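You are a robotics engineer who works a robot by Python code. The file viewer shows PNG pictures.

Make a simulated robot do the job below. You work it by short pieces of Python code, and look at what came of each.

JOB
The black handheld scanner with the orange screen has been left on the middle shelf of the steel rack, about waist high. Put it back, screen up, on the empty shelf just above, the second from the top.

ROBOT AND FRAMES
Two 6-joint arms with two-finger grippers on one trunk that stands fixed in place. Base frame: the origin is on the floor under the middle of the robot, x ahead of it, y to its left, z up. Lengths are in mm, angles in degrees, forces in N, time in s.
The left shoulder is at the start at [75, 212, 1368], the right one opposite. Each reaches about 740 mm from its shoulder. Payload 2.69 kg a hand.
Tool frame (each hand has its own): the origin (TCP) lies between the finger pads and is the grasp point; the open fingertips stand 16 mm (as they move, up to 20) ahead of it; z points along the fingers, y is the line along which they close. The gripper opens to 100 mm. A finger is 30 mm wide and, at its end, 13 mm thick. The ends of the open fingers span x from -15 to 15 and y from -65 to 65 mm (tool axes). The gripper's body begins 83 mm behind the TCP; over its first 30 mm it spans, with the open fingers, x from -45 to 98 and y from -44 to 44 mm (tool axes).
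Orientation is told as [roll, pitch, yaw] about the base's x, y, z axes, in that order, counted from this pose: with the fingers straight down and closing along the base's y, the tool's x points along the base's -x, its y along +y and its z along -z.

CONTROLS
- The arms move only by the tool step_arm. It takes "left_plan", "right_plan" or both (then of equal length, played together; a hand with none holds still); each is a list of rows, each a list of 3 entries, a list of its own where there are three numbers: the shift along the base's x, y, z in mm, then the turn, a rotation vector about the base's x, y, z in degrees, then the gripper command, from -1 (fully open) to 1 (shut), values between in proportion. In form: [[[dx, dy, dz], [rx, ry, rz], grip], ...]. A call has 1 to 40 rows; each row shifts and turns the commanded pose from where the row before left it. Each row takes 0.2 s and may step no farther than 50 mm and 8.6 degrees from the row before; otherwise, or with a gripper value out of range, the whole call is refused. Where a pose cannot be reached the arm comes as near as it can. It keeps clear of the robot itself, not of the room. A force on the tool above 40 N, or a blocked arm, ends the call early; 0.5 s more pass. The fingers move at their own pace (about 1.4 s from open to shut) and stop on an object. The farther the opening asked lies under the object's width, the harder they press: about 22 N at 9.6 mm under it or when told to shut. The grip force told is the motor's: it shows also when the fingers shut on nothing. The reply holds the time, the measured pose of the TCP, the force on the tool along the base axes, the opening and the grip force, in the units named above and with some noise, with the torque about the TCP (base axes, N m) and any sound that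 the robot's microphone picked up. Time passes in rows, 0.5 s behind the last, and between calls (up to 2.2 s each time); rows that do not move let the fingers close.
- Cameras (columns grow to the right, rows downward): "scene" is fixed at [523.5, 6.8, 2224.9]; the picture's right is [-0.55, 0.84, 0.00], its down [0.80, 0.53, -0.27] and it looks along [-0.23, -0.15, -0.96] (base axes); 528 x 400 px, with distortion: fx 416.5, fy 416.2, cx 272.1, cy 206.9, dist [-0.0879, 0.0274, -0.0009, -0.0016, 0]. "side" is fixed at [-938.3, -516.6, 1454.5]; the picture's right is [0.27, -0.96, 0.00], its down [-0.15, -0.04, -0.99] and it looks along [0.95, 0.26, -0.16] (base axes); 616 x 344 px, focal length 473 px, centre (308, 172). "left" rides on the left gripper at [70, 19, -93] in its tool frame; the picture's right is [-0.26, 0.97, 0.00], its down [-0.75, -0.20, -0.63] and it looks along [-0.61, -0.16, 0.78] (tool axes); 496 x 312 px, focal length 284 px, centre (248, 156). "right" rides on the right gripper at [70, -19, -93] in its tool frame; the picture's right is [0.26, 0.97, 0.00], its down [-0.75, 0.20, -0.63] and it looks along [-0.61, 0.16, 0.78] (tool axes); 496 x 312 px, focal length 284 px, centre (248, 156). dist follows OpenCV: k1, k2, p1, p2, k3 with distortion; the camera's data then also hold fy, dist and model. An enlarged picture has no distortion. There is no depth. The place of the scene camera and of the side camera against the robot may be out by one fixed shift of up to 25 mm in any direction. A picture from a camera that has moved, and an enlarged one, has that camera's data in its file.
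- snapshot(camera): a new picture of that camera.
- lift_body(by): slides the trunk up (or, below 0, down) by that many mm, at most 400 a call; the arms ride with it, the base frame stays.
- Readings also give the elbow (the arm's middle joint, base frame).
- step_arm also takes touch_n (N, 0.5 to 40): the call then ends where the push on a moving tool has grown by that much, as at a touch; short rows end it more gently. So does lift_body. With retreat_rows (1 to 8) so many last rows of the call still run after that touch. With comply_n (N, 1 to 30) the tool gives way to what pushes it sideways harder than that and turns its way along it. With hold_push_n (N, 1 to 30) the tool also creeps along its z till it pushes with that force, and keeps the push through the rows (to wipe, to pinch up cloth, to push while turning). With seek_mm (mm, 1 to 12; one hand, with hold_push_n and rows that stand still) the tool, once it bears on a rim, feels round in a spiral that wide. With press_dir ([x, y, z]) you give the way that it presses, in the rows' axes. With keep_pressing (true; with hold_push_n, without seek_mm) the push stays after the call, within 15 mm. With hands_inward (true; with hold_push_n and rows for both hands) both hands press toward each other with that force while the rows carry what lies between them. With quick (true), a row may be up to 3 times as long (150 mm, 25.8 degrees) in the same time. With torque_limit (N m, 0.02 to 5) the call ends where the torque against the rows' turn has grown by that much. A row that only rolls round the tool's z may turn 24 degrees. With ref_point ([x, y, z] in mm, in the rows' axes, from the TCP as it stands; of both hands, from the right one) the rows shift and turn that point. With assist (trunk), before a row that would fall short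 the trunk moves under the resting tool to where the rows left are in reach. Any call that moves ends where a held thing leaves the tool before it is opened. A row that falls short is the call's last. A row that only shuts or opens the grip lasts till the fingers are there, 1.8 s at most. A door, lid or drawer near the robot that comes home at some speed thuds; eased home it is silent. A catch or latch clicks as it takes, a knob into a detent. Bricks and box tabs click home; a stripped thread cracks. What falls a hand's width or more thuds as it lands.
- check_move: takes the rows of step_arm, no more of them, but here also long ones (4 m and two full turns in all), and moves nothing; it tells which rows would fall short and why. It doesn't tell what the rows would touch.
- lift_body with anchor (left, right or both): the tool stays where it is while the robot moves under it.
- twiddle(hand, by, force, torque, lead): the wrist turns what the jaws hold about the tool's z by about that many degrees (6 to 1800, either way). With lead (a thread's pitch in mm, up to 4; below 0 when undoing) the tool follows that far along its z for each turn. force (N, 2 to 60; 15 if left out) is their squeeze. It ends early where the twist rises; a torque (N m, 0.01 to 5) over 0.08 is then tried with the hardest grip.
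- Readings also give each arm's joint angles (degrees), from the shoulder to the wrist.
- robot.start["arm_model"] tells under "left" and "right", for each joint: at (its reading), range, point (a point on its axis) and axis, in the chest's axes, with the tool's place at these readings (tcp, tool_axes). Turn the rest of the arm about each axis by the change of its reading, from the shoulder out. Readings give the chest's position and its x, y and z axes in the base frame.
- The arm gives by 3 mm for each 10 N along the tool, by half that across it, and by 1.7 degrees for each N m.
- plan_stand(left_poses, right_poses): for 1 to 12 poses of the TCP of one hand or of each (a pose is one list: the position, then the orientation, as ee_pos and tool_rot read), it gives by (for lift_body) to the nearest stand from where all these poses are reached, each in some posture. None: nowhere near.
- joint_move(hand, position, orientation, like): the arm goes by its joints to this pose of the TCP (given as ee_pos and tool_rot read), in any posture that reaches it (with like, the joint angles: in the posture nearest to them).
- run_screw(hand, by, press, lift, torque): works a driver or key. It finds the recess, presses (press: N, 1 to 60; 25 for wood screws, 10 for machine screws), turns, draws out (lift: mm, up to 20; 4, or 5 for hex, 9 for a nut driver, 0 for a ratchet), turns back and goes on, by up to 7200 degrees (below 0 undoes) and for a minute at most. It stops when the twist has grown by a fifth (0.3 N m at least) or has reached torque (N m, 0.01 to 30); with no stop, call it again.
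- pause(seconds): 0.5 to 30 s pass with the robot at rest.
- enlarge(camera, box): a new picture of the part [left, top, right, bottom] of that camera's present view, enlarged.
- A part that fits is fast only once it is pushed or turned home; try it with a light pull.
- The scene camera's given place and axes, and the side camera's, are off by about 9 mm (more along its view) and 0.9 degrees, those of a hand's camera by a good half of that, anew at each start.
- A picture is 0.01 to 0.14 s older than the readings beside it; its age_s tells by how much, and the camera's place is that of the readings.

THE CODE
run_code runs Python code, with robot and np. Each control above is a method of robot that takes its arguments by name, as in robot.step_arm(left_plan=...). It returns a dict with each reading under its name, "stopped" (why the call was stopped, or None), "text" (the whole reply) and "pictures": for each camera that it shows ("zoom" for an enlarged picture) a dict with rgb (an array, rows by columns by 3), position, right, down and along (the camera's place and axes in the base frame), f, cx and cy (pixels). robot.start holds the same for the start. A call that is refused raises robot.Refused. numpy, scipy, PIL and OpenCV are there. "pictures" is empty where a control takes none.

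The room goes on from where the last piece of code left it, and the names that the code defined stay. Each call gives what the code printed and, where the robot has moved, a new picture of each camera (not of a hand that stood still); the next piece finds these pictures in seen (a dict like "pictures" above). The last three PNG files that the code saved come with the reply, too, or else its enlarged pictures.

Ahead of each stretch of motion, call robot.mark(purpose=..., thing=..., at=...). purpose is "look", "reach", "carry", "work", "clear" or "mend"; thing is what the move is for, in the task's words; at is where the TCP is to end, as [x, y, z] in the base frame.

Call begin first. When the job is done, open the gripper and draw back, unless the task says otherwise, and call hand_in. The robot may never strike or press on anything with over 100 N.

Request:
begin()

```text
The code runs in /workdir/runs/start0.
t: 0.0
left_ee_pos: [270.9, 287.0, 1454.9]
left_tool_rot: [0.0, -0.1, -0.1]
left_wrist_force: [0.5, -0.7, 1.2]
left_wrist_torque: [0.03, -0.01, 0.0]
left_grip_width: 99.8
left_grip_force: 0.1
left_joint angles: [16.1, 146.7, 0.0, 99.8, -31.6, 97.0, -169.8]
left_elbow: [51.1, 370.0, 1611.7]
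right_ee_pos: [241.2, -295.2, 1455.6]
right_tool_rot: [0.0, 0.1, 0.0]
right_wrist_force: [-0.4, -0.4, 0.2]
right_wrist_torque: [0.03, 0.03, 0.0]
right_grip_width: 100.5
right_grip_force: 0.1
right_joint angles: [25.1, 139.7, 0.0, 103.9, -35.8, 102.8, -163.3]
right_elbow: [32.9, -398.6, 1585.0]
trunk travel left (down, up): [-925.0, 15.0]
chest position: [0.8, -0.0, 1367.4]
chest axes: [[1.0, 0.0, -0.0001], [0.0, 1.0, 0.0], [0.0001, 0.0, 1.0]]
at 0 s; pictures: scene, right, left, side
```

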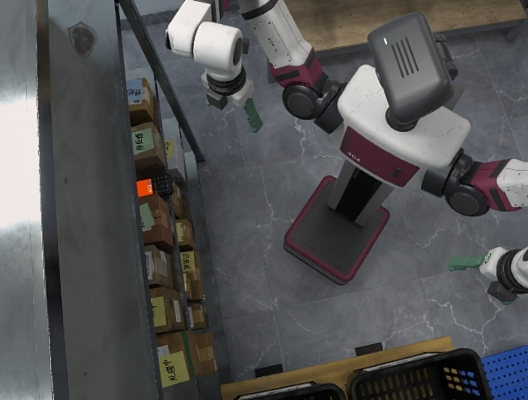

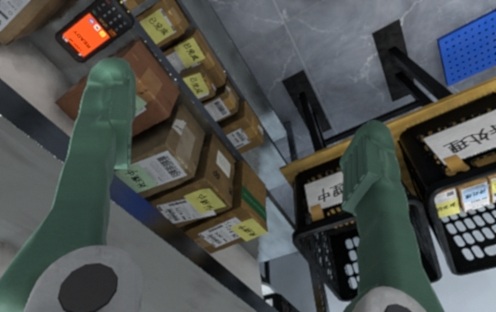

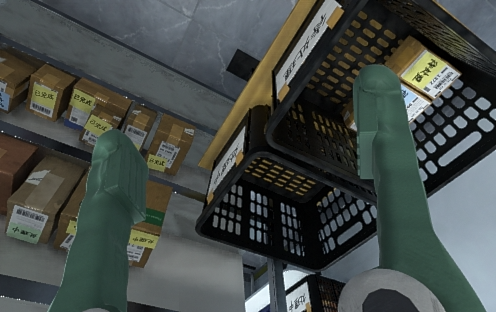

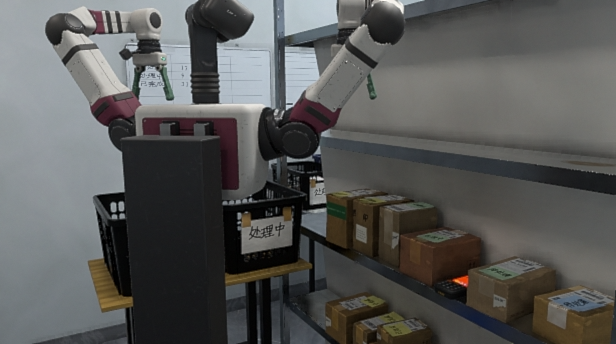

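```python
from PIL import Image
import json
S=robot.start
print({k:v for k,v in S.items() if k not in('pictures','text')})
for k,p in S['pictures'].items():
    print(k,{a:b for a,b in p.items() if a!='rgb'})
z1=robot.enlarge(camera='scene',box=[110,150,210,225])['pictures']['zoom']
z2=robot.enlarge(camera='side',box=[400,240,520,320])['pictures']['zoom']
z3=robot.enlarge(camera='right',box=[20,0,180,100])['pictures']['zoom']
for z in (z1,z2,z3): print(z['rgb'].shape,{a:b for a,b in z.items() if a!='rgb'})
```

```text
{'stopped': None, 't': 0.0, 'left_ee_pos': [270.9, 287.0, 1454.9], 'left_tool_rot': [0.0, -0.1, -0.1], 'left_wrist_force': [0.5, -0.7, 1.2], 'left_wrist_torque': [0.03, -0.01, 0.0], 'left_grip_width': 99.8, 'left_grip_force': 0.1, 'left_joint angles': [16.1, 146.7, 0.0, 99.8, -31.6, 97.0, -169.8], 'left_elbow': [51.1, 370.0, 1611.7], 'right_ee_pos': [241.2, -295.2, 1455.6], 'right_tool_rot': [0.0, 0.1, 0.0], 'right_wrist_force': [-0.4, -0.4, 0.2], 'right_wrist_torque': [0.03, 0.03, 0.0], 'right_grip_width': 100.5, 'right_grip_force': 0.1, 'right_joint angles': [25.1, 139.7, 0.0, 103.9, -35.8, 102.8, -163.3], 'right_elbow': [32.9, -398.6, 1585.0], 'trunk travel left (down, up)': [-925.0, 15.0], 'chest position': [0.8, -0.0, 1367.4], 'chest axes': [[1.0, 0.0, -0.0001], [0.0, 1.0, 0.0], [0.0001, 0.0, 1.0]], 'arm_model': {'left': {'at': [16.08, 146.68, 0.0, 99.8, -31.62, 97.04, -169.82], 'range': [[-66.0, 170.0], [-23.0, 147.0], [0.0, 0.0], [2.0, 144.0], [-164.0, 164.0], [-115.0, 115.0], [-172.0, 172.0]], 'point': [[69.9, 148.0, 0.1], [75.2, 212.0, 0.8], [60.0, 260.1, 70.8], [50.9, 369.9, 241.6], [124.2, 371.4, 274.1], [270.5, 287.4, 293.7], [270.5, 287.3, 238.7]], 'axis': [[0.0, -0.9553, -0.2955], [0.9608, -0.0819, 0.2647], [0.0, 0.0, 0.0], [0.2138, 0.8267, -0.5205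], [-0.9768, 0.1754, -0.1227], [0.1768, 0.9842, -0.0001], [-0.0001, 0.0001, 1.0]], 'slides': [False, False, False, False, False, False, False], 'tcp': [270.5, 287.3, 88.7], 'tool_axes': [[-1.0, 0.0001, -0.0001], [0.0001, 1.0, -0.0001], [0.0001, -0.0001, -1.0]]}, 'right': {'at': [25.09, 139.7, 0.0, 103.92, -35.81, 102.79, -163.26], 'range': [[-66.0, 170.0], [-23.0, 147.0], [0.0, 0.0], [2.0, 144.0], [-164.0, 164.0], [-115.0, 115.0], [-172.0, 172.0]], 'point': [[69.9, -148.0, 0.1], [78.0, -211.7, 1.8], [58.3, -268.8, 63.4], [37.3, -398.6, 218.4], [107.6, -394.3, 256.8], [240.6, -294.9, 292.3], [240.6, -294.9, 237.3]], 'axis': [[0.0, -0.9553, 0.2955], [-0.9056, -0.1253, -0.4052], [0.0, 0.0, 0.0], [-0.3576, 0.7392, 0.5707], [0.9339, 0.2808, 0.2214], [-0.288, 0.9576, 0.0001], [0.0001, 0.0001, -1.0]], 'slides': [False, False, False, False, False, False, False], 'tcp': [240.6, -294.8, 87.3], 'tool_axes': [[-1.0, 0.0, -0.0001], [0.0, 1.0, 0.0001], [0.0001, 0.0001, -1.0]]}}}
scene {'position': array([ 523.5,    6.8, 2224.9]), 'right': array([-0.5493,  0.8356,  0.    ]), 'down': array([ 0.8041,  0.5286, -0.2719]), 'along': array([-0.2272, -0.1493, -0.9623]), 'f': 416.5, 'cx': 272.1, 'cy': 206.9, 'fy': 416.2, 'dist': array([-0.0879,  0.0274, -0.0009, -0.0016,  0.    ]), 'model': 'radial', 'age_s': 0.083}
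right {'position': array([ 170.8, -313.8, 1548.4]), 'right': array([-2.571e-01,  9.664e-01,  9.000e-04]), 'down': array([0.7514, 0.1993, 0.6291]), 'along': array([ 0.6077,  0.1625, -0.7774]), 'f': 283.5, 'cx': 248.0, 'cy': 156.0, 'age_s': 0.079}
left {'position': array([ 200.1,  306.1, 1548.9]), 'right': array([0.2565, 0.9666, 0.0013]), 'down': array([ 0.7496, -0.1997,  0.631 ]), 'along': array([ 0.6101, -0.1609, -0.7758]), 'f': 283.5, 'cx': 248.0, 'cy': 156.0, 'age_s': 0.086}
side {'position': array([-938.3, -516.6, 1454.5]), 'right': array([ 0.2665, -0.9638,  0.    ]), 'down': array([-0.154 , -0.0426, -0.9871]), 'along': array([ 0.9515,  0.263 , -0.1598]), 'f': 472.6, 'cx': 308.0, 'cy': 172.0, 'age_s': 0.09}
(399, 528, 3) {'position': array([ 523.5,    6.8, 2224.9]), 'right': array([-0.5493,  0.8356,  0.    ]), 'down': array([ 0.8041,  0.5286, -0.2719]), 'along': array([-0.2272, -0.1493, -0.9623]), 'f': 2157.7, 'cx': 849.9, 'cy': 301.2, 'age_s': 0.083}
(344, 616, 3) {'position': array([-938.3, -516.6, 1454.5]), 'right': array([ 0.2665, -0.9638,  0.    ]), 'down': array([-0.154 , -0.0426, -0.9871]), 'along': array([ 0.9515,  0.263 , -0.1598]), 'f': 2032.0, 'cx': -345.6, 'cy': -292.4, 'age_s': 0.09}
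(312, 496, 3) {'position': array([ 170.8, -313.8, 1548.4]), 'right': array([-2.571e-01,  9.664e-01,  9.000e-04]), 'down': array([0.7514, 0.1993, 0.6291]), 'along': array([ 0.6077,  0.1625, -0.7774]), 'f': 878.9, 'cx': 706.8, 'cy': 483.6, 'age_s': 0.079}
at 0 s; pictures: 002_zoom.png, 003_zoom.png, 004_zoom.png
```

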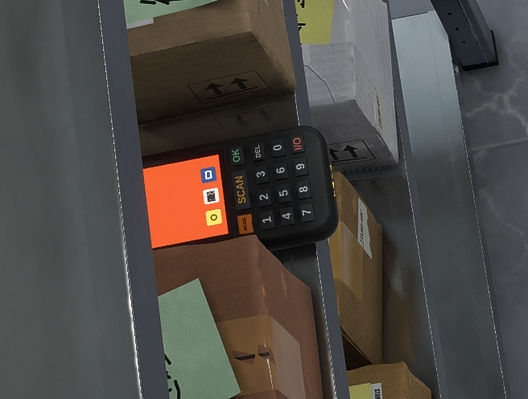

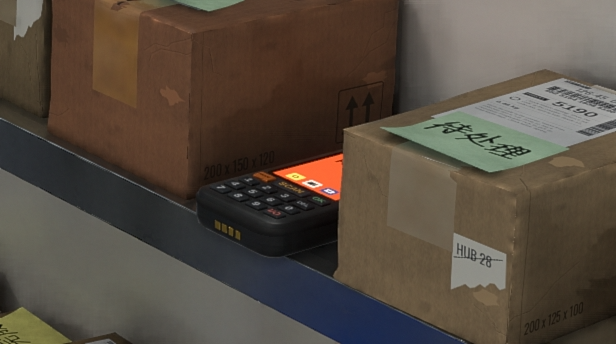

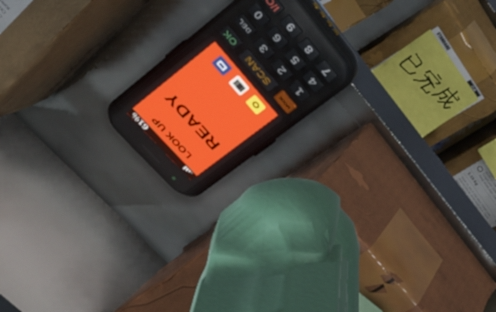

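```python
import cv2
def ray(p,u,v):
    if 'dist' in p and p.get('dist') is not None:
        K=np.array([[p['f'],0,p['cx']],[0,p.get('fy',p['f']),p['cy']],[0,0,1]])
        x,y=cv2.undistortPoints(np.array([[[u,v]]],float),K,np.array(p['dist']))[0,0]
    else:
        x=(u-p['cx'])/p['f']; y=(v-p['cy'])/p['f']
    d=np.array(p['along'])+x*np.array(p['right'])+y*np.array(p['down'])
    return np.array(p['position'],float),d/np.linalg.norm(d)
def tri(*obs):
    A=np.zeros((3,3));b=np.zeros(3);R=[]
    for p,u,v in obs:
        o,d=ray(p,u,v);M=np.eye(3)-np.outer(d,d);A+=M;b+=M@o;R.append((o,M))
    X=np.linalg.solve(A,b)
    return X.round(1),[round(float(np.linalg.norm(M@(X-o))),1) for o,M in R]
def atz(p,u,v,z):
    o,d=ray(p,u,v);return (o+d*(z-o[2])/d[2]).round(1)
def proj(p,X):
    D=np.array(X,float)-p['position'];z=D@p['along'];x=D@p['right']/z;y=D@p['down']/z
    if p.get('dist') is not None:
        k1,k2,p1,p2,k3=p['dist'];r=x*x+y*y;s=1+k1*r+k2*r*r
        x,y=x*s+2*p1*x*y+p2*(r+2*x*x),y*s+p1*(r+2*y*y)+2*p2*x*y
    return np.array([p['cx']+p['f']*x,p['cy']+p.get('fy',p['f'])*y])
def save(p,name,s=2):
    im=Image.fromarray(p['rgb']);im.resize((im.width*s,im.height*s),Image.LANCZOS).save(name)
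for n,a,b,c in [('yellow',(214,217),(296,177),(256,103)),('blue',(208,175),(331,191),(221,66)),('7',(307,212),(221,188),(326,73)),('IO',(298,144),(274,213),(271,1)),('OK',(236,156),(317,199),(229,38))]:
    print(n,tri((z1,*a),(z2,*b),(z3,*c)),tri((z1,*a),(z3,*c)),tri((z2,*b),(z3,*c)),tri((z1,*a),(z2,*b)))
za=robot.enlarge(camera='side',box=[260,0,616,200])['pictures']['zoom']
zb=robot.enlarge(camera='side',box=[280,150,616,344])['pictures']['zoom']
zc=robot.enlarge(camera='scene',box=[0,0,264,400])['pictures']['zoom']
save(za,'a.png');save(zb,'b.png');save(zc,'c.png')
```

```text
yellow (array([ 402.5, -568. ,  932.7]), [13.9, 17.3, 13.8]) (array([ 396.6, -541.3,  975.1]), [1.4, 1.4]) (array([ 420.7, -575.9,  922.4]), [11.3, 11.3]) (array([ 393. , -572.7,  932.5]), [13.2, 13.2])
blue (array([ 383.3, -588.7,  932.9]), [14.7, 17.6, 14.6]) (array([ 377.8, -558.4,  980.4]), [1.2, 1.2]) (array([ 402.3, -597.4,  922. ]), [11.4, 11.4]) (array([ 372.9, -593.3,  933. ]), [13.5, 13.5])
7 (array([ 369.2, -520.8,  934.4]), [15.2, 16.7, 14.1]) (array([ 364.2, -494.8,  982.8]), [3.3, 3.3]) (array([ 387.9, -528.2,  923.4]), [10.3, 10.3]) (array([ 358.6, -525.1,  933.8]), [13.2, 13.2])
IO (array([ 335.6, -553.5,  933.8]), [14.9, 16.3, 13.4]) (array([ 332.3, -524.9,  984. ]), [2.8, 2.8]) (array([ 352.4, -561.3,  924.2]), [10.0, 10.0]) (array([ 325.3, -557.3,  934. ]), [13.1, 13.1])
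OK (array([ 363.8, -580.5,  934.8]), [14.6, 16.2, 14.0]) (array([ 359.1, -550.7,  983.9]), [1.7, 1.7]) (array([ 381.9, -588.7,  924.3]), [10.2, 10.2]) (array([ 353.3, -584.5,  934.9]), [12.7, 12.7])
at 0 s; pictures: a.png, b.png, c.png
```

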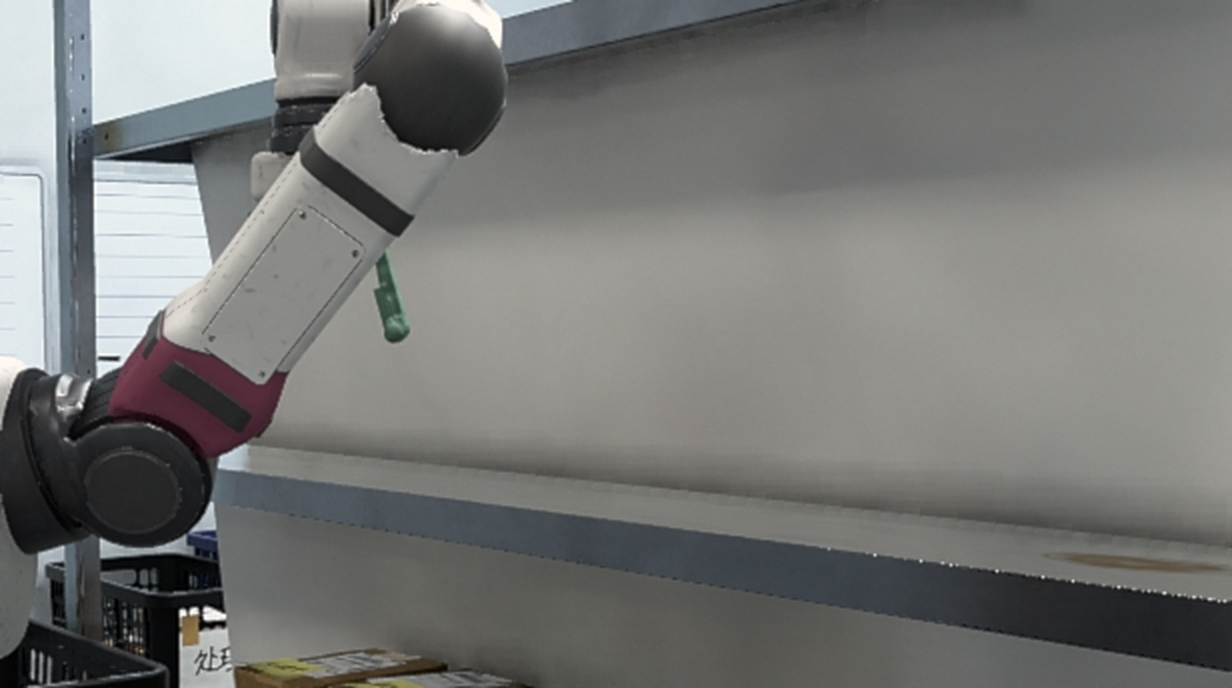

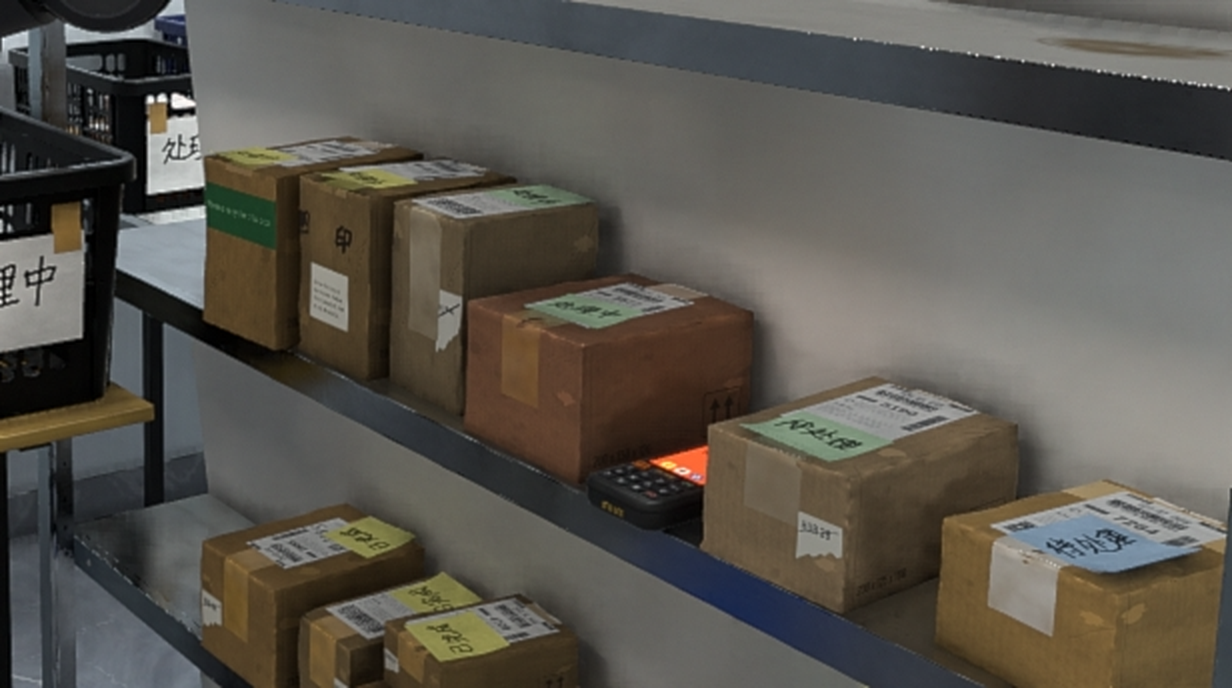

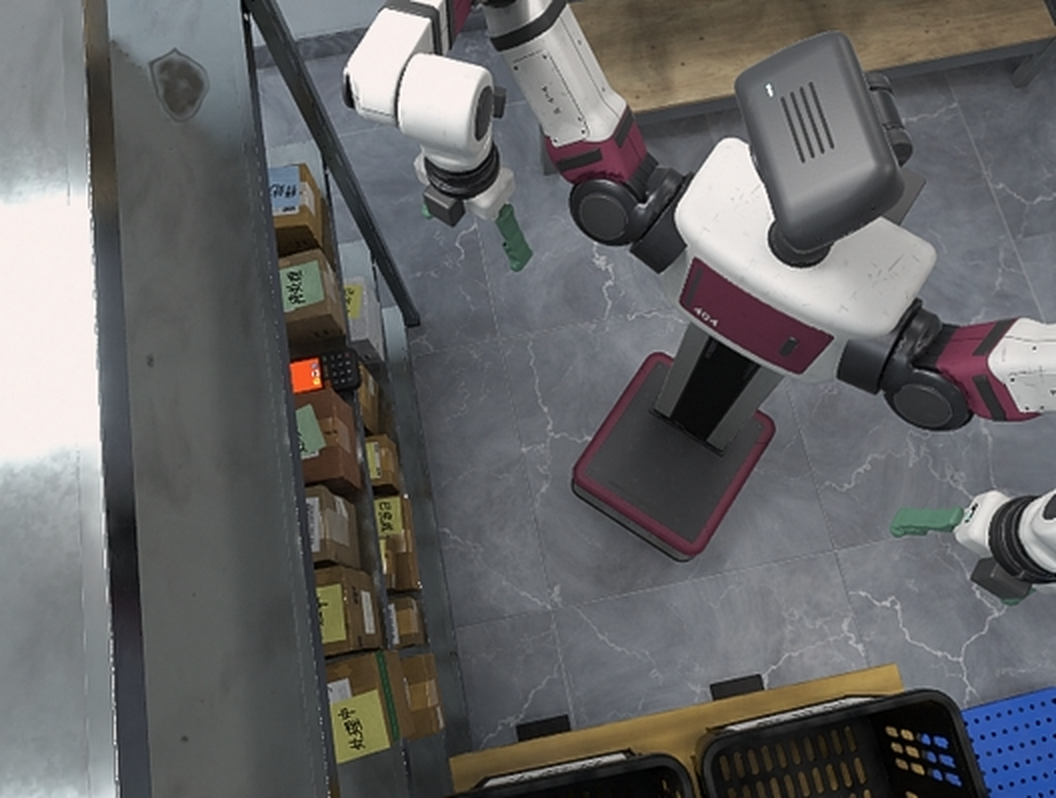

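```python
def Z(cam,box,name=None,s=2):
    z=robot.enlarge(camera=cam,box=box)['pictures']['zoom']; z['cam']=cam
    if name: save(z,name,s)
    return z
z1['cam']='scene';z2['cam']='side';z3['cam']='right';za['cam']='side';zb['cam']='side';zc['cam']='scene'
L1=Z('left',[0,130,220,280],'a.png')
R1=Z('right',[90,100,300,260],'b.png')
C1=Z('scene',[110,230,230,400],'c.png')
```

```text
at 0 s; pictures: a.png, b.png, c.png
```

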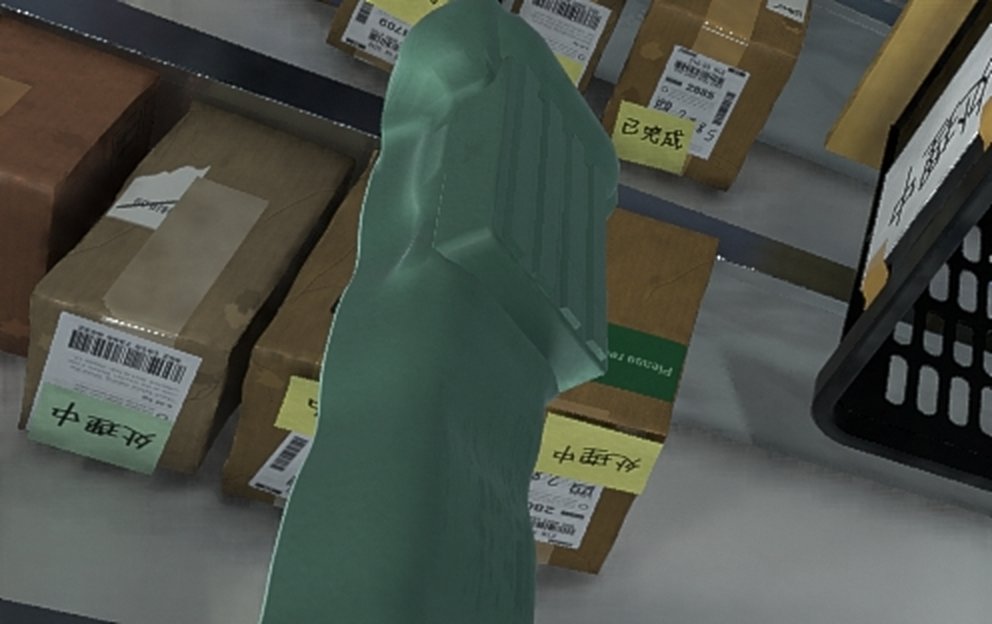

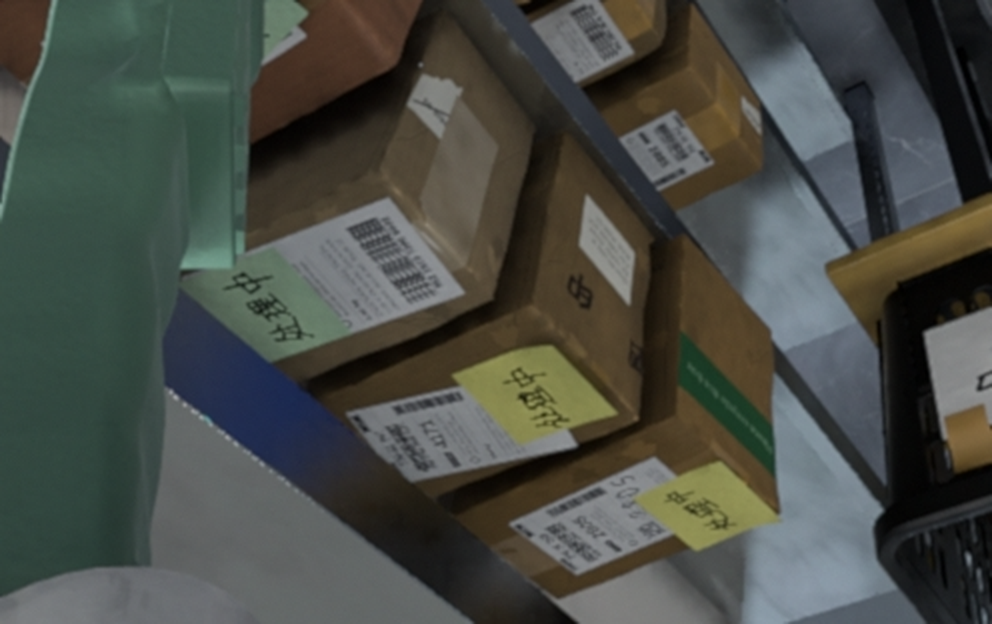

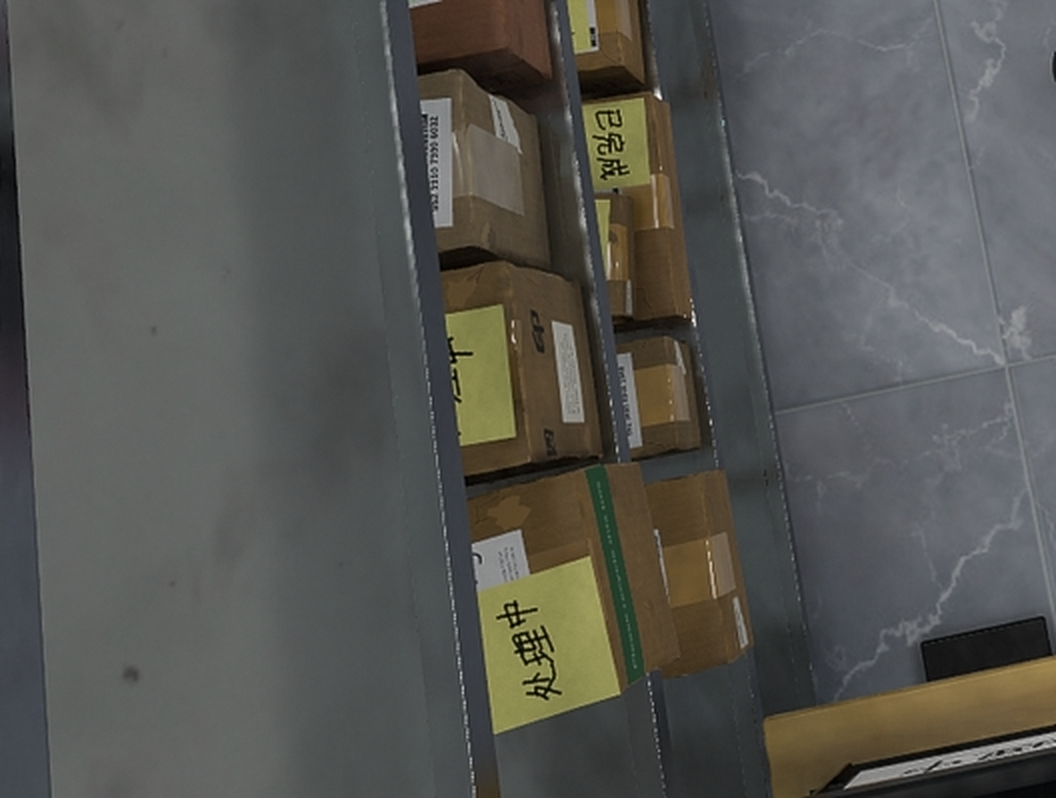

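```python
D1=Z('side',[320,180,450,262],'a.png')
D2=Z('side',[110,30,210,110],'b.png')
C2=Z('scene',[190,60,290,140],'c.png')
```

```text
at 0 s; pictures: a.png, b.png, c.png
```

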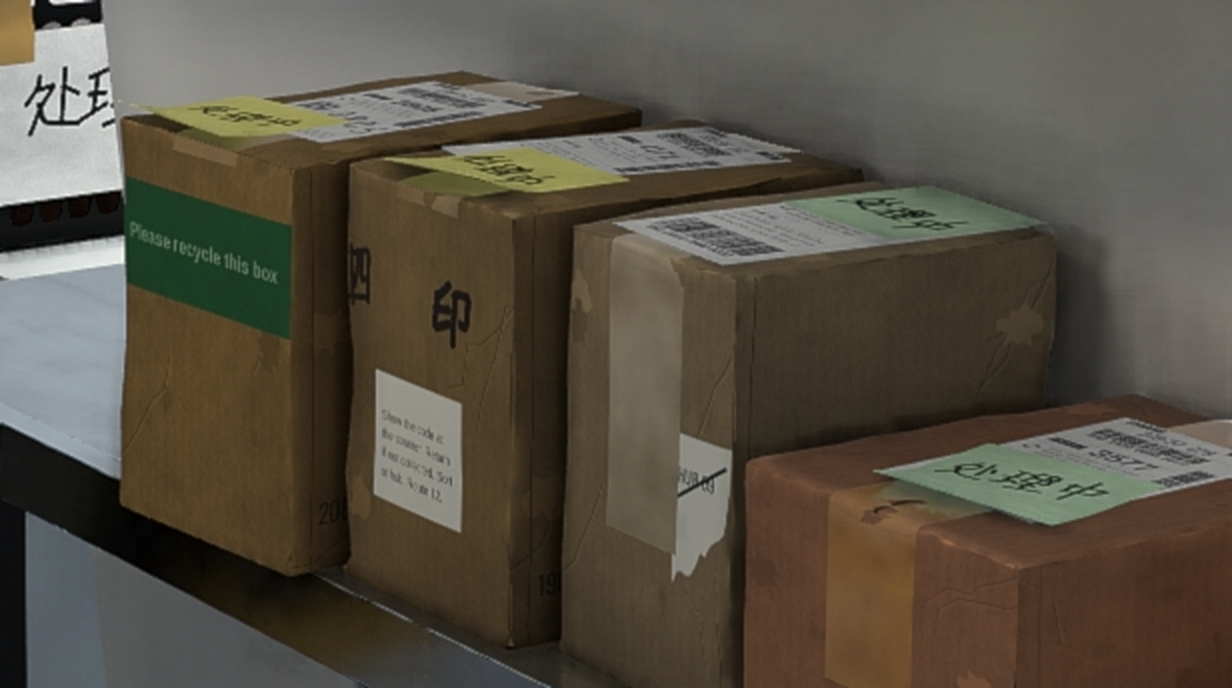

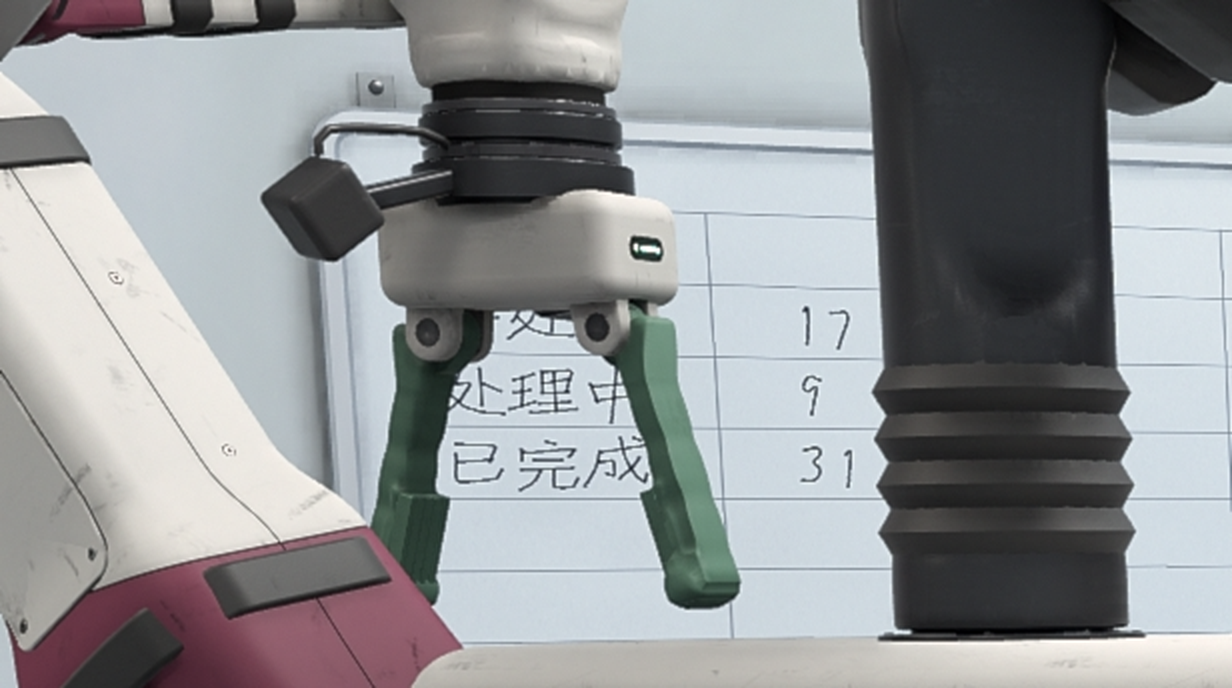

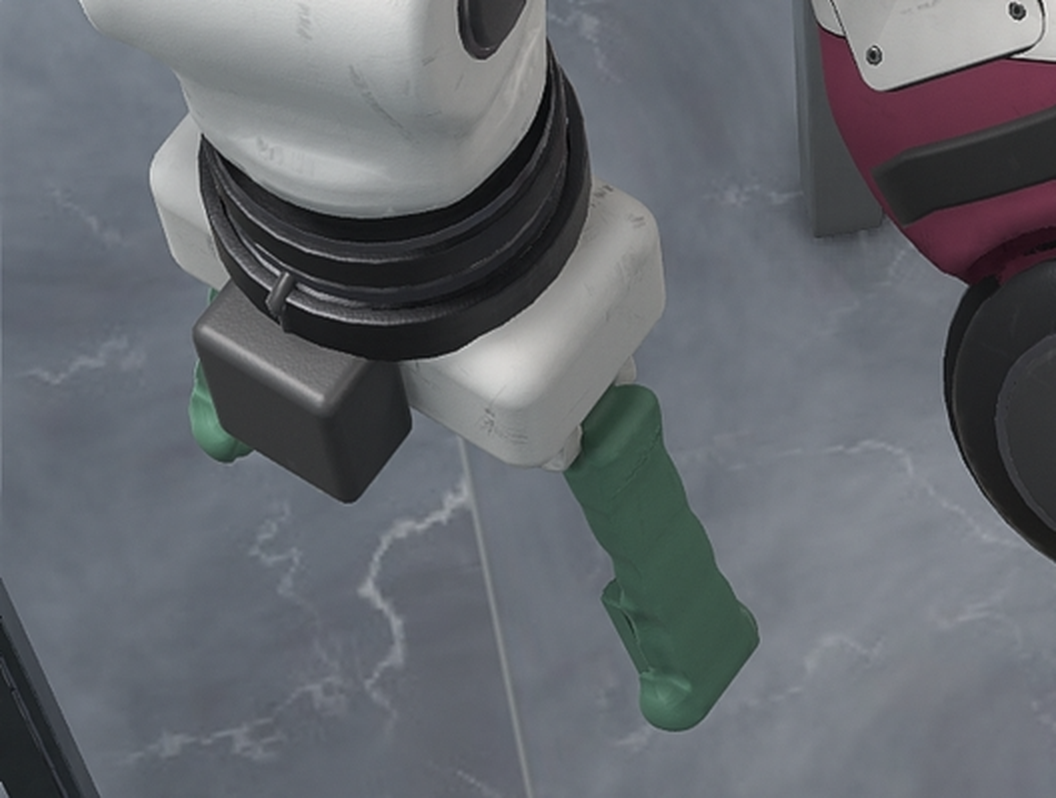

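```python
R2=Z('right',[0,0,250,160],'a.png')
C3=Z('scene',[430,230,528,310],'b.png')
D3=Z('side',[390,220,616,344],'c.png')
```

```text
at 0 s; pictures: a.png, b.png, c.png
```

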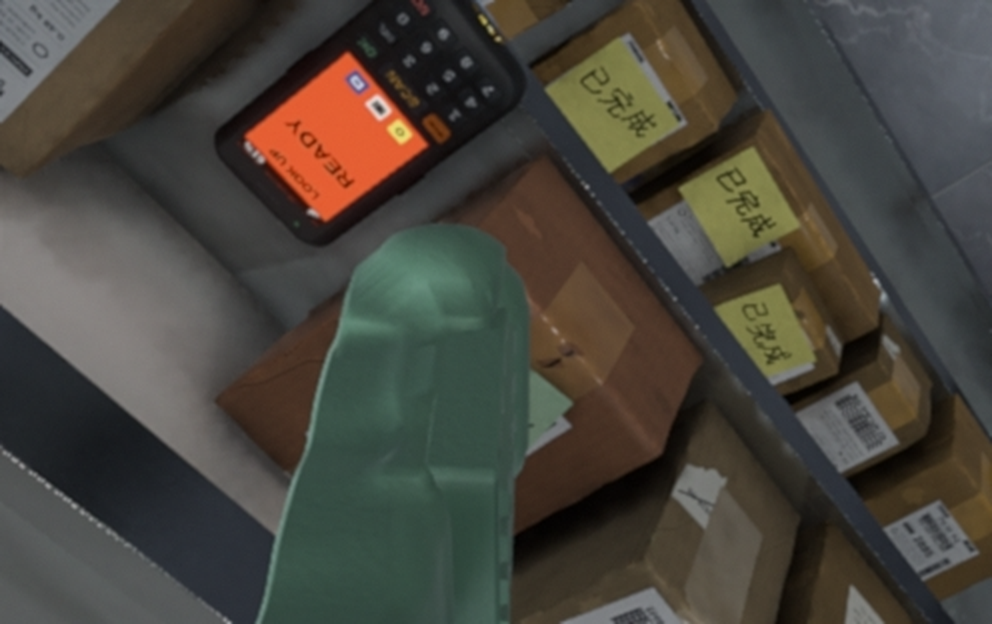

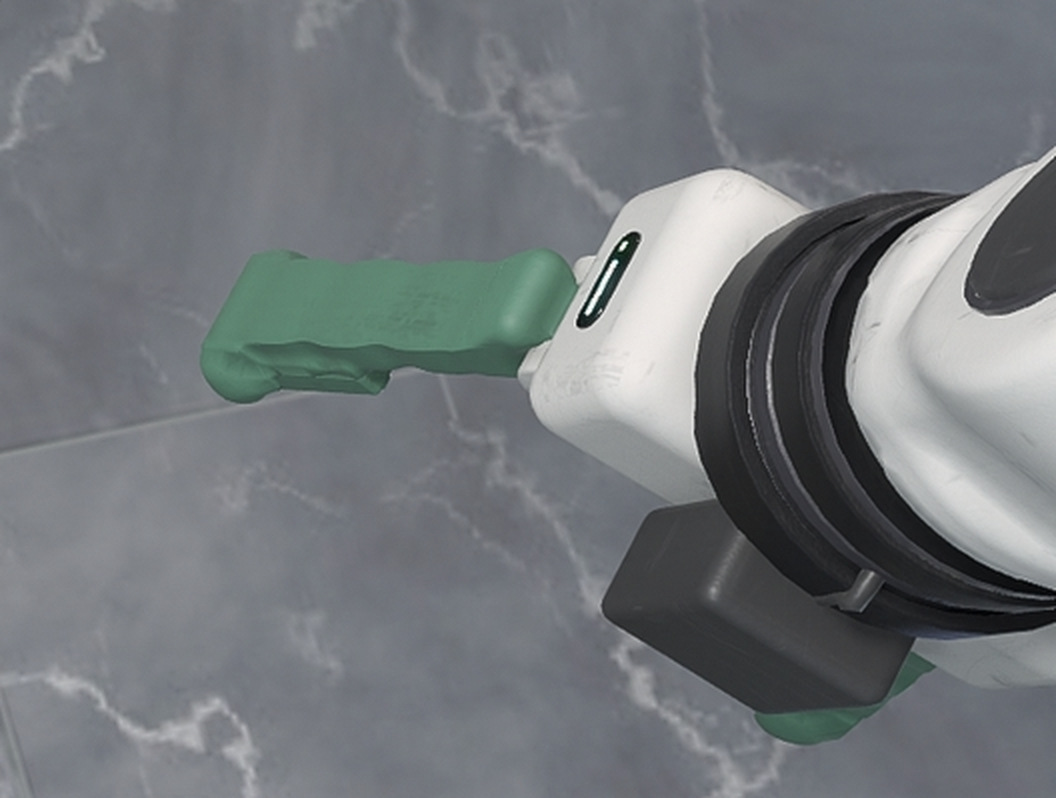

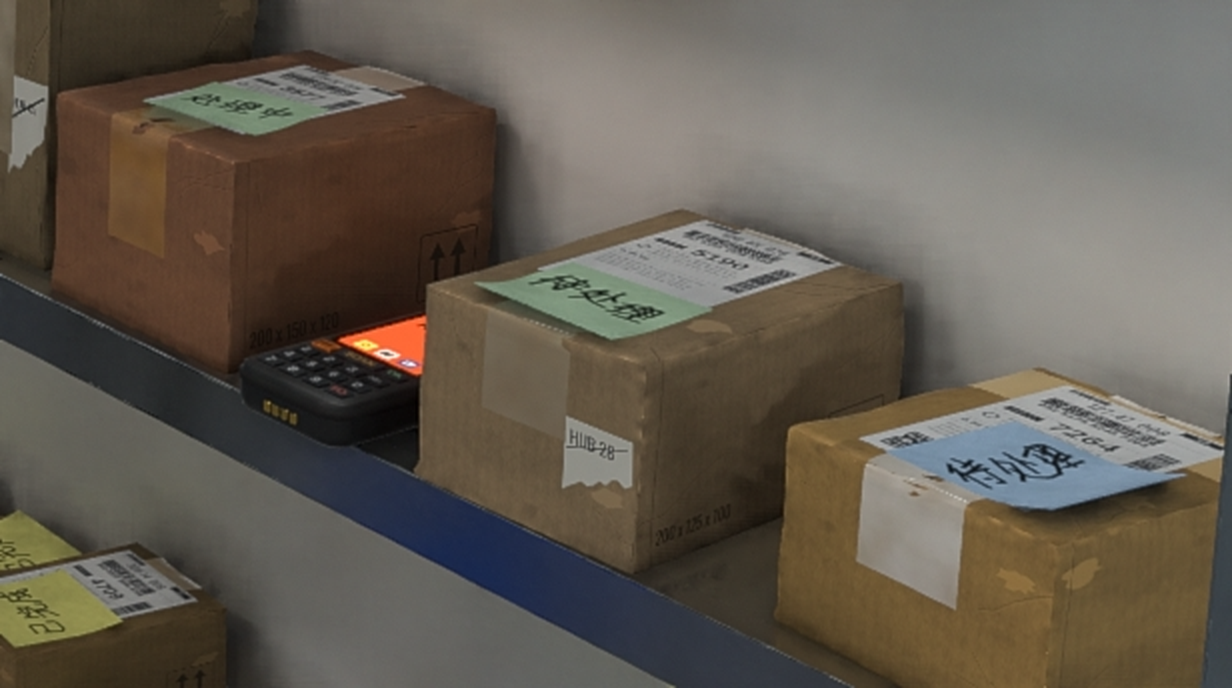

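```python
from scipy.optimize import least_squares
from scipy.spatial.transform import Rotation as Ro
def h(p,u,v): return (p,u/2,v/2)
P={
'wTL':[h(D1,376,369),h(R1,630,305),h(C1,563,422)],
'wTR':[h(D1,462,402),h(R1,580,247),h(C1,552,321)],
'wBR':[h(D1,462,533),h(R1,585,195),h(C1,572,323)],
'wBL':[h(D1,375,494),h(R1,636,251),h(C1,584,423)],
'tBL':[h(D1,607,526),h(L1,268,199),h(R1,497,147),h(C1,523,214)],
'l3f':[h(D1,614,222),h(L1,202,346),h(R1,464,293),h(C1,452,226)],
'l3n':[h(D1,722,265),h(L1,62,312),h(R1,387,198),h(C1,451,98)],
'g3ff':[h(D1,787,202),h(L1,172,420),h(R1,350,333)],
'g3fb':[h(D1,927,185),h(L1,152,474),h(R1,270,362)],
'g3nb':[h(D1,1050,223),h(L1,25,437)],
'y1ff':[h(R1,780,518),h(C1,620,695),h(L1,663,444),h(D1,127,106)],
'y1fb':[h(R1,697,551),h(C1,496,734),h(L1,643,494)],
'y1nf':[h(R1,720,461),h(C1,589,556)],
'gbTL':[h(D1,127,175),h(L1,675,403),h(R1,775,478),h(C1,630,685)],
'gbBL':[h(D1,126,283),h(L1,686,345),h(R1,773,428),h(C1,644,675)],
'gbTR':[h(D1,291,226),h(R1,678,382),h(C1,585,469)],
'gbBR':[h(D1,291,340),h(R1,681,333),h(C1,604,465)],
'rtBL':[h(D3,108,233),h(R2,634,329),h(L1,30,84)],
'rtBR':[h(D3,164,257),h(R2,582,263),(z1,296,314)],
'yellow':[(z1,214,217),(z2,296,177),(z3,256,103)],
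'blue':[(z1,208,175),(z2,331,191),(z3,221,66)],
'k7':[(z1,307,212),(z2,221,188),(z3,326,73)],
'IO':[(z1,298,144),(z2,274,213),h(R2,421,6)],
'OK':[(z1,236,156),(z2,317,199),(z3,229,38)],
'led':[h(D2,646,247),h(C3,609,279)],
'stain':[h(za,1135,562),h(zc,180,85)],
}
cams=['scene','side','left','right']
def corr(p,c):
    i=cams.index(p['cam']);t=c[6*i:6*i+3].copy();Rm=Ro.from_rotvec(np.radians(c[6*i+3:6*i+6])).as_matrix()
    if i<2:t=t+c[24:27]
    q=dict(p);q['position']=p['position']+t
    for k in('right','down','along'):q[k]=Rm@p[k]
    return q
names=list(P)
def res(x):
    c=x[:27];X=x[27:].reshape(-1,3);r=[]
    for n,Xi in zip(names,X):
        for p,u,v in P[n]:
            r+=list((proj(corr(p,c),Xi)-[u,v])/(1.0 if n!='stain' else 4))
    for i in range(4):
        s=(6,0.55) if i<2 else (3,0.3)
        r+=list(c[6*i:6*i+3]/s[0])+list(c[6*i+3:6*i+6]/s[1])
    r+=list(c[24:27]/12)
    led=X[names.index('led')];r+=[(led[0]-270.9)/1.5,(led[1]-243)/4]
    # fingertips
    r+=list((proj(corr(D2,c),[270.9,287-57,1454.9-16])-[702/2,607/2])/4)
    r+=list((proj(corr(za,c),[241.2,-295.2-57,1455.6-16])-[396/2,343/2])/2)
    # verticals
    g=lambda n:X[names.index(n)]
    for a,b in(('wTL','wTR'),('wBL','wBR'),('gbTL','gbTR'),('l3f','l3n')): r.append((g(a)[2]-g(b)[2])/2)
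    return np.array(r)
x0=np.r_[np.zeros(27),np.concatenate([tri(*P[n])[0] for n in names])]
sol=least_squares(res,x0,loss='soft_l1')
C=sol.x[:27];print(C[:24].reshape(4,6).round(2),C[24:].round(1),np.sqrt(np.mean(sol.fun**2)))
cov=np.linalg.inv(sol.jac.T@sol.jac);sd=np.sqrt(np.diag(cov))[27:].reshape(-1,3)
XP=dict(zip(names,sol.x[27:].reshape(-1,3)))
for n,s in zip(names,sd): print(n,XP[n].round(1),s.round(1),[np.linalg.norm(proj(corr(p,C),XP[n])-[u,v]).round(1) for p,u,v in P[n]])
```

```text
[[ 5.74  3.03 -3.61 -0.46 -0.08  0.4 ]
 [-1.74 -3.04  1.75  0.7   0.26  0.54]
 [ 0.91 -0.07  0.04  0.39 -0.4  -0.08]
 [-1.22  0.01  3.51 -0.18 -0.13 -0.16]] [17.6 -0.  -6.4] 1.3670850533784729
wTL [ 697.  -229.4  992.9] [4.4 3.5 4.7] [np.float64(0.2), np.float64(0.3), np.float64(0.5)]
wTR [ 652.2 -273.   993.6] [4.2 3.4 4.7] [np.float64(0.2), np.float64(0.4), np.float64(0.2)]
wBR [ 650.9 -273.9  938.1] [4.4 3.6 5. ] [np.float64(0.2), np.float64(0.9), np.float64(0.4)]
wBL [ 696.4 -228.9  937.5] [4.6 3.6 5. ] [np.float64(0.3), np.float64(1.2), np.float64(0.4)]
tBL [ 610.5 -338.7  958.8] [4.1 3.6 4.9] [np.float64(0.7), np.float64(0.4), np.float64(0.8), np.float64(0.4)]
l3f [ 633.2 -337.  1077. ] [3.9 3.3 4.4] [np.float64(0.7), np.float64(5.4), np.float64(0.8), np.float64(0.7)]
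l3n [ 573.3 -385.7 1077.4] [3.8 3.4 4.3] [np.float64(1.1), np.float64(1.3), np.float64(1.4), np.float64(0.1)]
g3ff [ 683.4 -400.5 1077.3] [4.4 3.6 4.7] [np.float64(0.5), np.float64(0.6), np.float64(0.1)]
g3fb [ 728.2 -453.6 1077.1] [5.  4.1 5. ] [np.float64(0.8), np.float64(1.2), np.float64(6.2)]
g3nb [ 671.7 -504.4 1077.3] [4.7 4.1 5. ] [np.float64(0.2), np.float64(0.3)]
y1ff [ 785.4  -98.  1083.2] [4.5 3.3 4.3] [np.float64(0.5), np.float64(1.2), np.float64(0.4), np.float64(1.2)]
y1fb [ 840.5 -142.2 1080.1] [4.8 3.5 4.7] [np.float64(0.9), np.float64(0.3), np.float64(0.5)]
y1nf [ 736.1 -154.9 1083. ] [4.3 3.3 4.7] [np.float64(0.5), np.float64(0.4)]
gbTL [ 784.8  -98.7 1050.9] [4.6 3.3 4.5] [np.float64(0.6), np.float64(0.9), np.float64(1.2), np.float64(0.6)]
gbBL [ 784.9  -98.8 1001.3] [4.8 3.5 4.8] [np.float64(0.6), np.float64(1.4), np.float64(0.6), np.float64(0.5)]
gbTR [ 703.8 -191.3 1051.2] [4.2 3.3 4.4] [np.float64(0.5), np.float64(1.0), np.float64(0.3)]
gbBR [ 702.8 -191.2 1001.9] [4.4 3.4 4.6] [np.float64(0.4), np.float64(1.4), np.float64(0.4)]
rtBL [ 490.7 -432.2  946.6] [3.9 3.7 4.9] [np.float64(0.4), np.float64(0.6), np.float64(0.3)]
rtBR [ 450.6 -468.6  954.1] [10.   6.7 10.9] [np.float64(5.6), np.float64(8.0), np.float64(12.3)]
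yellow [ 420.3 -569.2  921.2] [4.  4.1 5.3] [np.float64(0.6), np.float64(0.6), np.float64(1.1)]
blue [ 400.7 -590.1  921.6] [4.  4.1 5.4] [np.float64(0.7), np.float64(1.0), np.float64(0.2)]
k7 [ 386.1 -521.7  923. ] [3.9 3.8 5.1] [np.float64(0.9), np.float64(0.4), np.float64(1.0)]
IO [ 352.9 -554.4  922.9] [3.9 3.9 5.2] [np.float64(0.4), np.float64(0.3), np.float64(0.5)]
OK [ 380.7 -581.9  923.8] [3.9 4.  5.3] [np.float64(0.6), np.float64(1.0), np.float64(1.2)]
led [ 270.7  241.9 1555.3] [1.4 2.2 2.5] [np.float64(0.1), np.float64(0.1)]
stain [ 224.3 -823.3 1295.3] [11.6  6.5  6.8] [np.float64(0.3), np.float64(0.7)]
at 0 s; pictures: none, as the robot has not moved
```

```python
K=lambda p:corr(p,C)
def hline(obs,z0):
    def r(x):
        a,d,z=x;n=np.array([np.cos(np.radians(a)),np.sin(np.radians(a)),0]);t=np.array([-n[1],n[0],0]);P0=n*d+[0,0,z];out=[]
        for p,u,v in obs:
            o,dd=ray(K(p),u,v);m=np.cross(dd,t);out.append((o-P0)@m/np.linalg.norm(m))
        return out
    s=least_squares(r,[-45,600,z0]);return s.x.round(1),s.fun.round(1)
print('mid top edge',hline([h(D3,0,277),h(D3,850,686),h(D3,415,477),h(C1,566,80),h(C1,615,420),h(C1,660,780),h(L1,200,77),h(L1,800,286)],900))
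print('mid low edge',hline([h(D3,0,338),h(D3,680,686),h(C1,578,80),h(C1,627,420),h(L1,200,25),h(L1,800,248),h(R2,700,290)],860))
print('up top edge',hline([h(za,220,468),h(za,1225,600),h(za,870,555),h(C1,386,40),h(C1,474,790),h(R2,5,451),h(R2,228,619),h(R1,170,390),(z1,101,10),(z1,140,390)],1290))
print('up low edge',hline([h(za,220,503),h(za,1225,668),h(C1,412,40),h(C1,498,790),h(R2,0,307),h(R2,275,535),(z1,124,10),(z1,167,390)],1250))
print('top top edge',hline([h(za,100,124),h(za,560,4),h(zc,85,20),h(zc,114,780)],1700))
print('top low edge',hline([h(za,100,158),h(za,510,63),h(za,780,2),h(zc,109,20),h(zc,143,780)],1660))
```

```text
mid top edge (array([-44.9, 644.9, 896.1]), array([-1.5,  0.7, -0.4, -0.5, -1.6,  1.7,  2.4, -0.9]))
mid low edge (array([-44.7, 643.8, 857.7]), array([ 0.1,  1.3,  0.1,  0.5, -2.3,  0.6, -0.2]))
up top edge (array([ -45.1,  648.4, 1292.1]), array([-0.2,  1.8,  0.3,  1.7, -0.5, -0.8, -1.5, -0.9, -0.4,  0.9]))
up low edge (array([ -45. ,  648. , 1253.8]), array([-1.3,  2.5,  0.3,  0.5, -0.7, -1.2,  0. ,  0.4]))
top top edge (array([ -45.3,  652.2, 1701.4]), array([-0.3,  0.3,  0.1, -0.1]))
top low edge (array([ -45.7,  652.5, 1663.6]), array([-2.3,  1.1,  1.2,  0.9, -0.9]))
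at 0 s; pictures: none, as the robot has not moved
```

```python
N=np.array([1,-1,0])/2**.5;T=np.array([1,1,0])/2**.5;U=np.array([0,0,1.])
rk=lambda X:np.array([X@N,X@T,X[2]]).round(1)
W=lambda n,t,z:N*n+T*t+U*z
for n in('yellow','blue','k7','IO','OK','rtBL','stain'):print(n,rk(XP[n]))
def tk(*o):
    X,e=tri(*[(K(p),u,v) for p,u,v in o]);return rk(X),e
def zk(o,z): return rk(atz(K(o[0]),o[1],o[2],z))
print('screen corners',[zk((z3,*q),921.5) for q in[(214,40),(279,115),(197,176),(130,112)]])
print('screen corners scene',[zk((z1,*q),921.5) for q in[(218,154),(228,234)]])
print('outline R',[zk(h(R2,*q),917) for q in[(216,145),(315,245),(255,200),(525,85),(420,180),(290,67),(350,17),(490,125)]])
print('outline scene',[zk((z1,*q),917) for q in[(150,155),(220,139),(300,125),(330,180),(300,247),(270,251)]])
print('red box near bottom front',zk(h(D3,230,374),896),zk(h(R2,547,153),896),'top',tk(h(D3,233,162),(z1,255,236)),'back top',tk(h(D3,496,110),h(R2,216,400)))
print('brown box far bottom front',zk(h(D3,417,472),896),zk((z1,295,92),896),'top',zk(h(D3,427,286),996),zk((z1,243,2),996),'back top',tk(h(D3,683,210),h(R2,18,175)))
print('brown near bottom front',zk(h(D3,638,574),896))
print('up shelf back',zk(h(za,300,450),1294),zk(h(za,1200,545),1294))
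print('mid shelf back',zk(h(R2,240,280),896),zk(h(R2,110,150),896))
E1=Z('side',[425,265,485,305],'a.png')
E2=Z('scene',[130,165,185,207],'b.png')
E3=Z('right',[45,0,145,70],'c.png')
```

```text
yellow [ 699.7 -105.3  921.2]
blue [ 700.6 -133.9  921.6]
k7 [641.9 -95.8 923. ]
IO [ 641.5 -142.5  922.9]
OK [ 680.7 -142.3  923.8]
rtBL [652.5  41.4 946.6]
stain [ 740.7 -423.5 1295.3]
screen corners [array([ 691.7, -147.1,  921.5]), array([691.2, -92.1, 921.5]), array([774.7, -91.9, 921.5]), array([ 778.4, -145.2,  921.5])]
screen corners scene [array([ 692.4, -146.4,  921.5]), array([692.4, -91.8, 921.5])]
outline R [array([ 795.6, -151.2,  917. ]), array([794.7, -85.6, 917. ]), array([ 802.7, -120.5,  917. ]), array([625.6, -87.8, 917. ]), array([712.8, -81. , 917. ]), array([ 727. , -157.2,  917. ]), array([ 680.2, -157.5,  917. ]), array([656.8, -82.5, 917. ])]
outline scene [array([ 736.3, -156.2,  917. ]), array([ 691.1, -158.2,  917. ]), array([ 639.4, -157.5,  917. ]), array([ 625.4, -116.6,  917. ]), array([649.9, -75.9, 917. ]), array([668.9, -77. , 917. ])]
red box near bottom front [656.5 -52.1 896. ] [650.3 -54.4 896. ] top (array([ 654.3,  -52.4, 1014.2]), [0.4, 0.4]) back top (array([ 844.9,  -57.4, 1012.7]), [0.6, 0.6])
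brown box far bottom front [ 649.9 -187.   896. ] [ 644. -190.  896.] top [ 640.4 -196.6  996. ] [ 647.8 -210.8  996. ] back top (array([ 837.7, -185.5,  994.3]), [0.3, 0.3])
brown near bottom front [ 654.1 -310.4  896. ]
up shelf back [ 851.8  701.3 1294. ] [ 858.6 -397.7 1294. ]
mid shelf back [867.8 -93.6 896. ] [ 865.6 -181.7  896. ]
at 0 s; pictures: a.png, b.png, c.png
```

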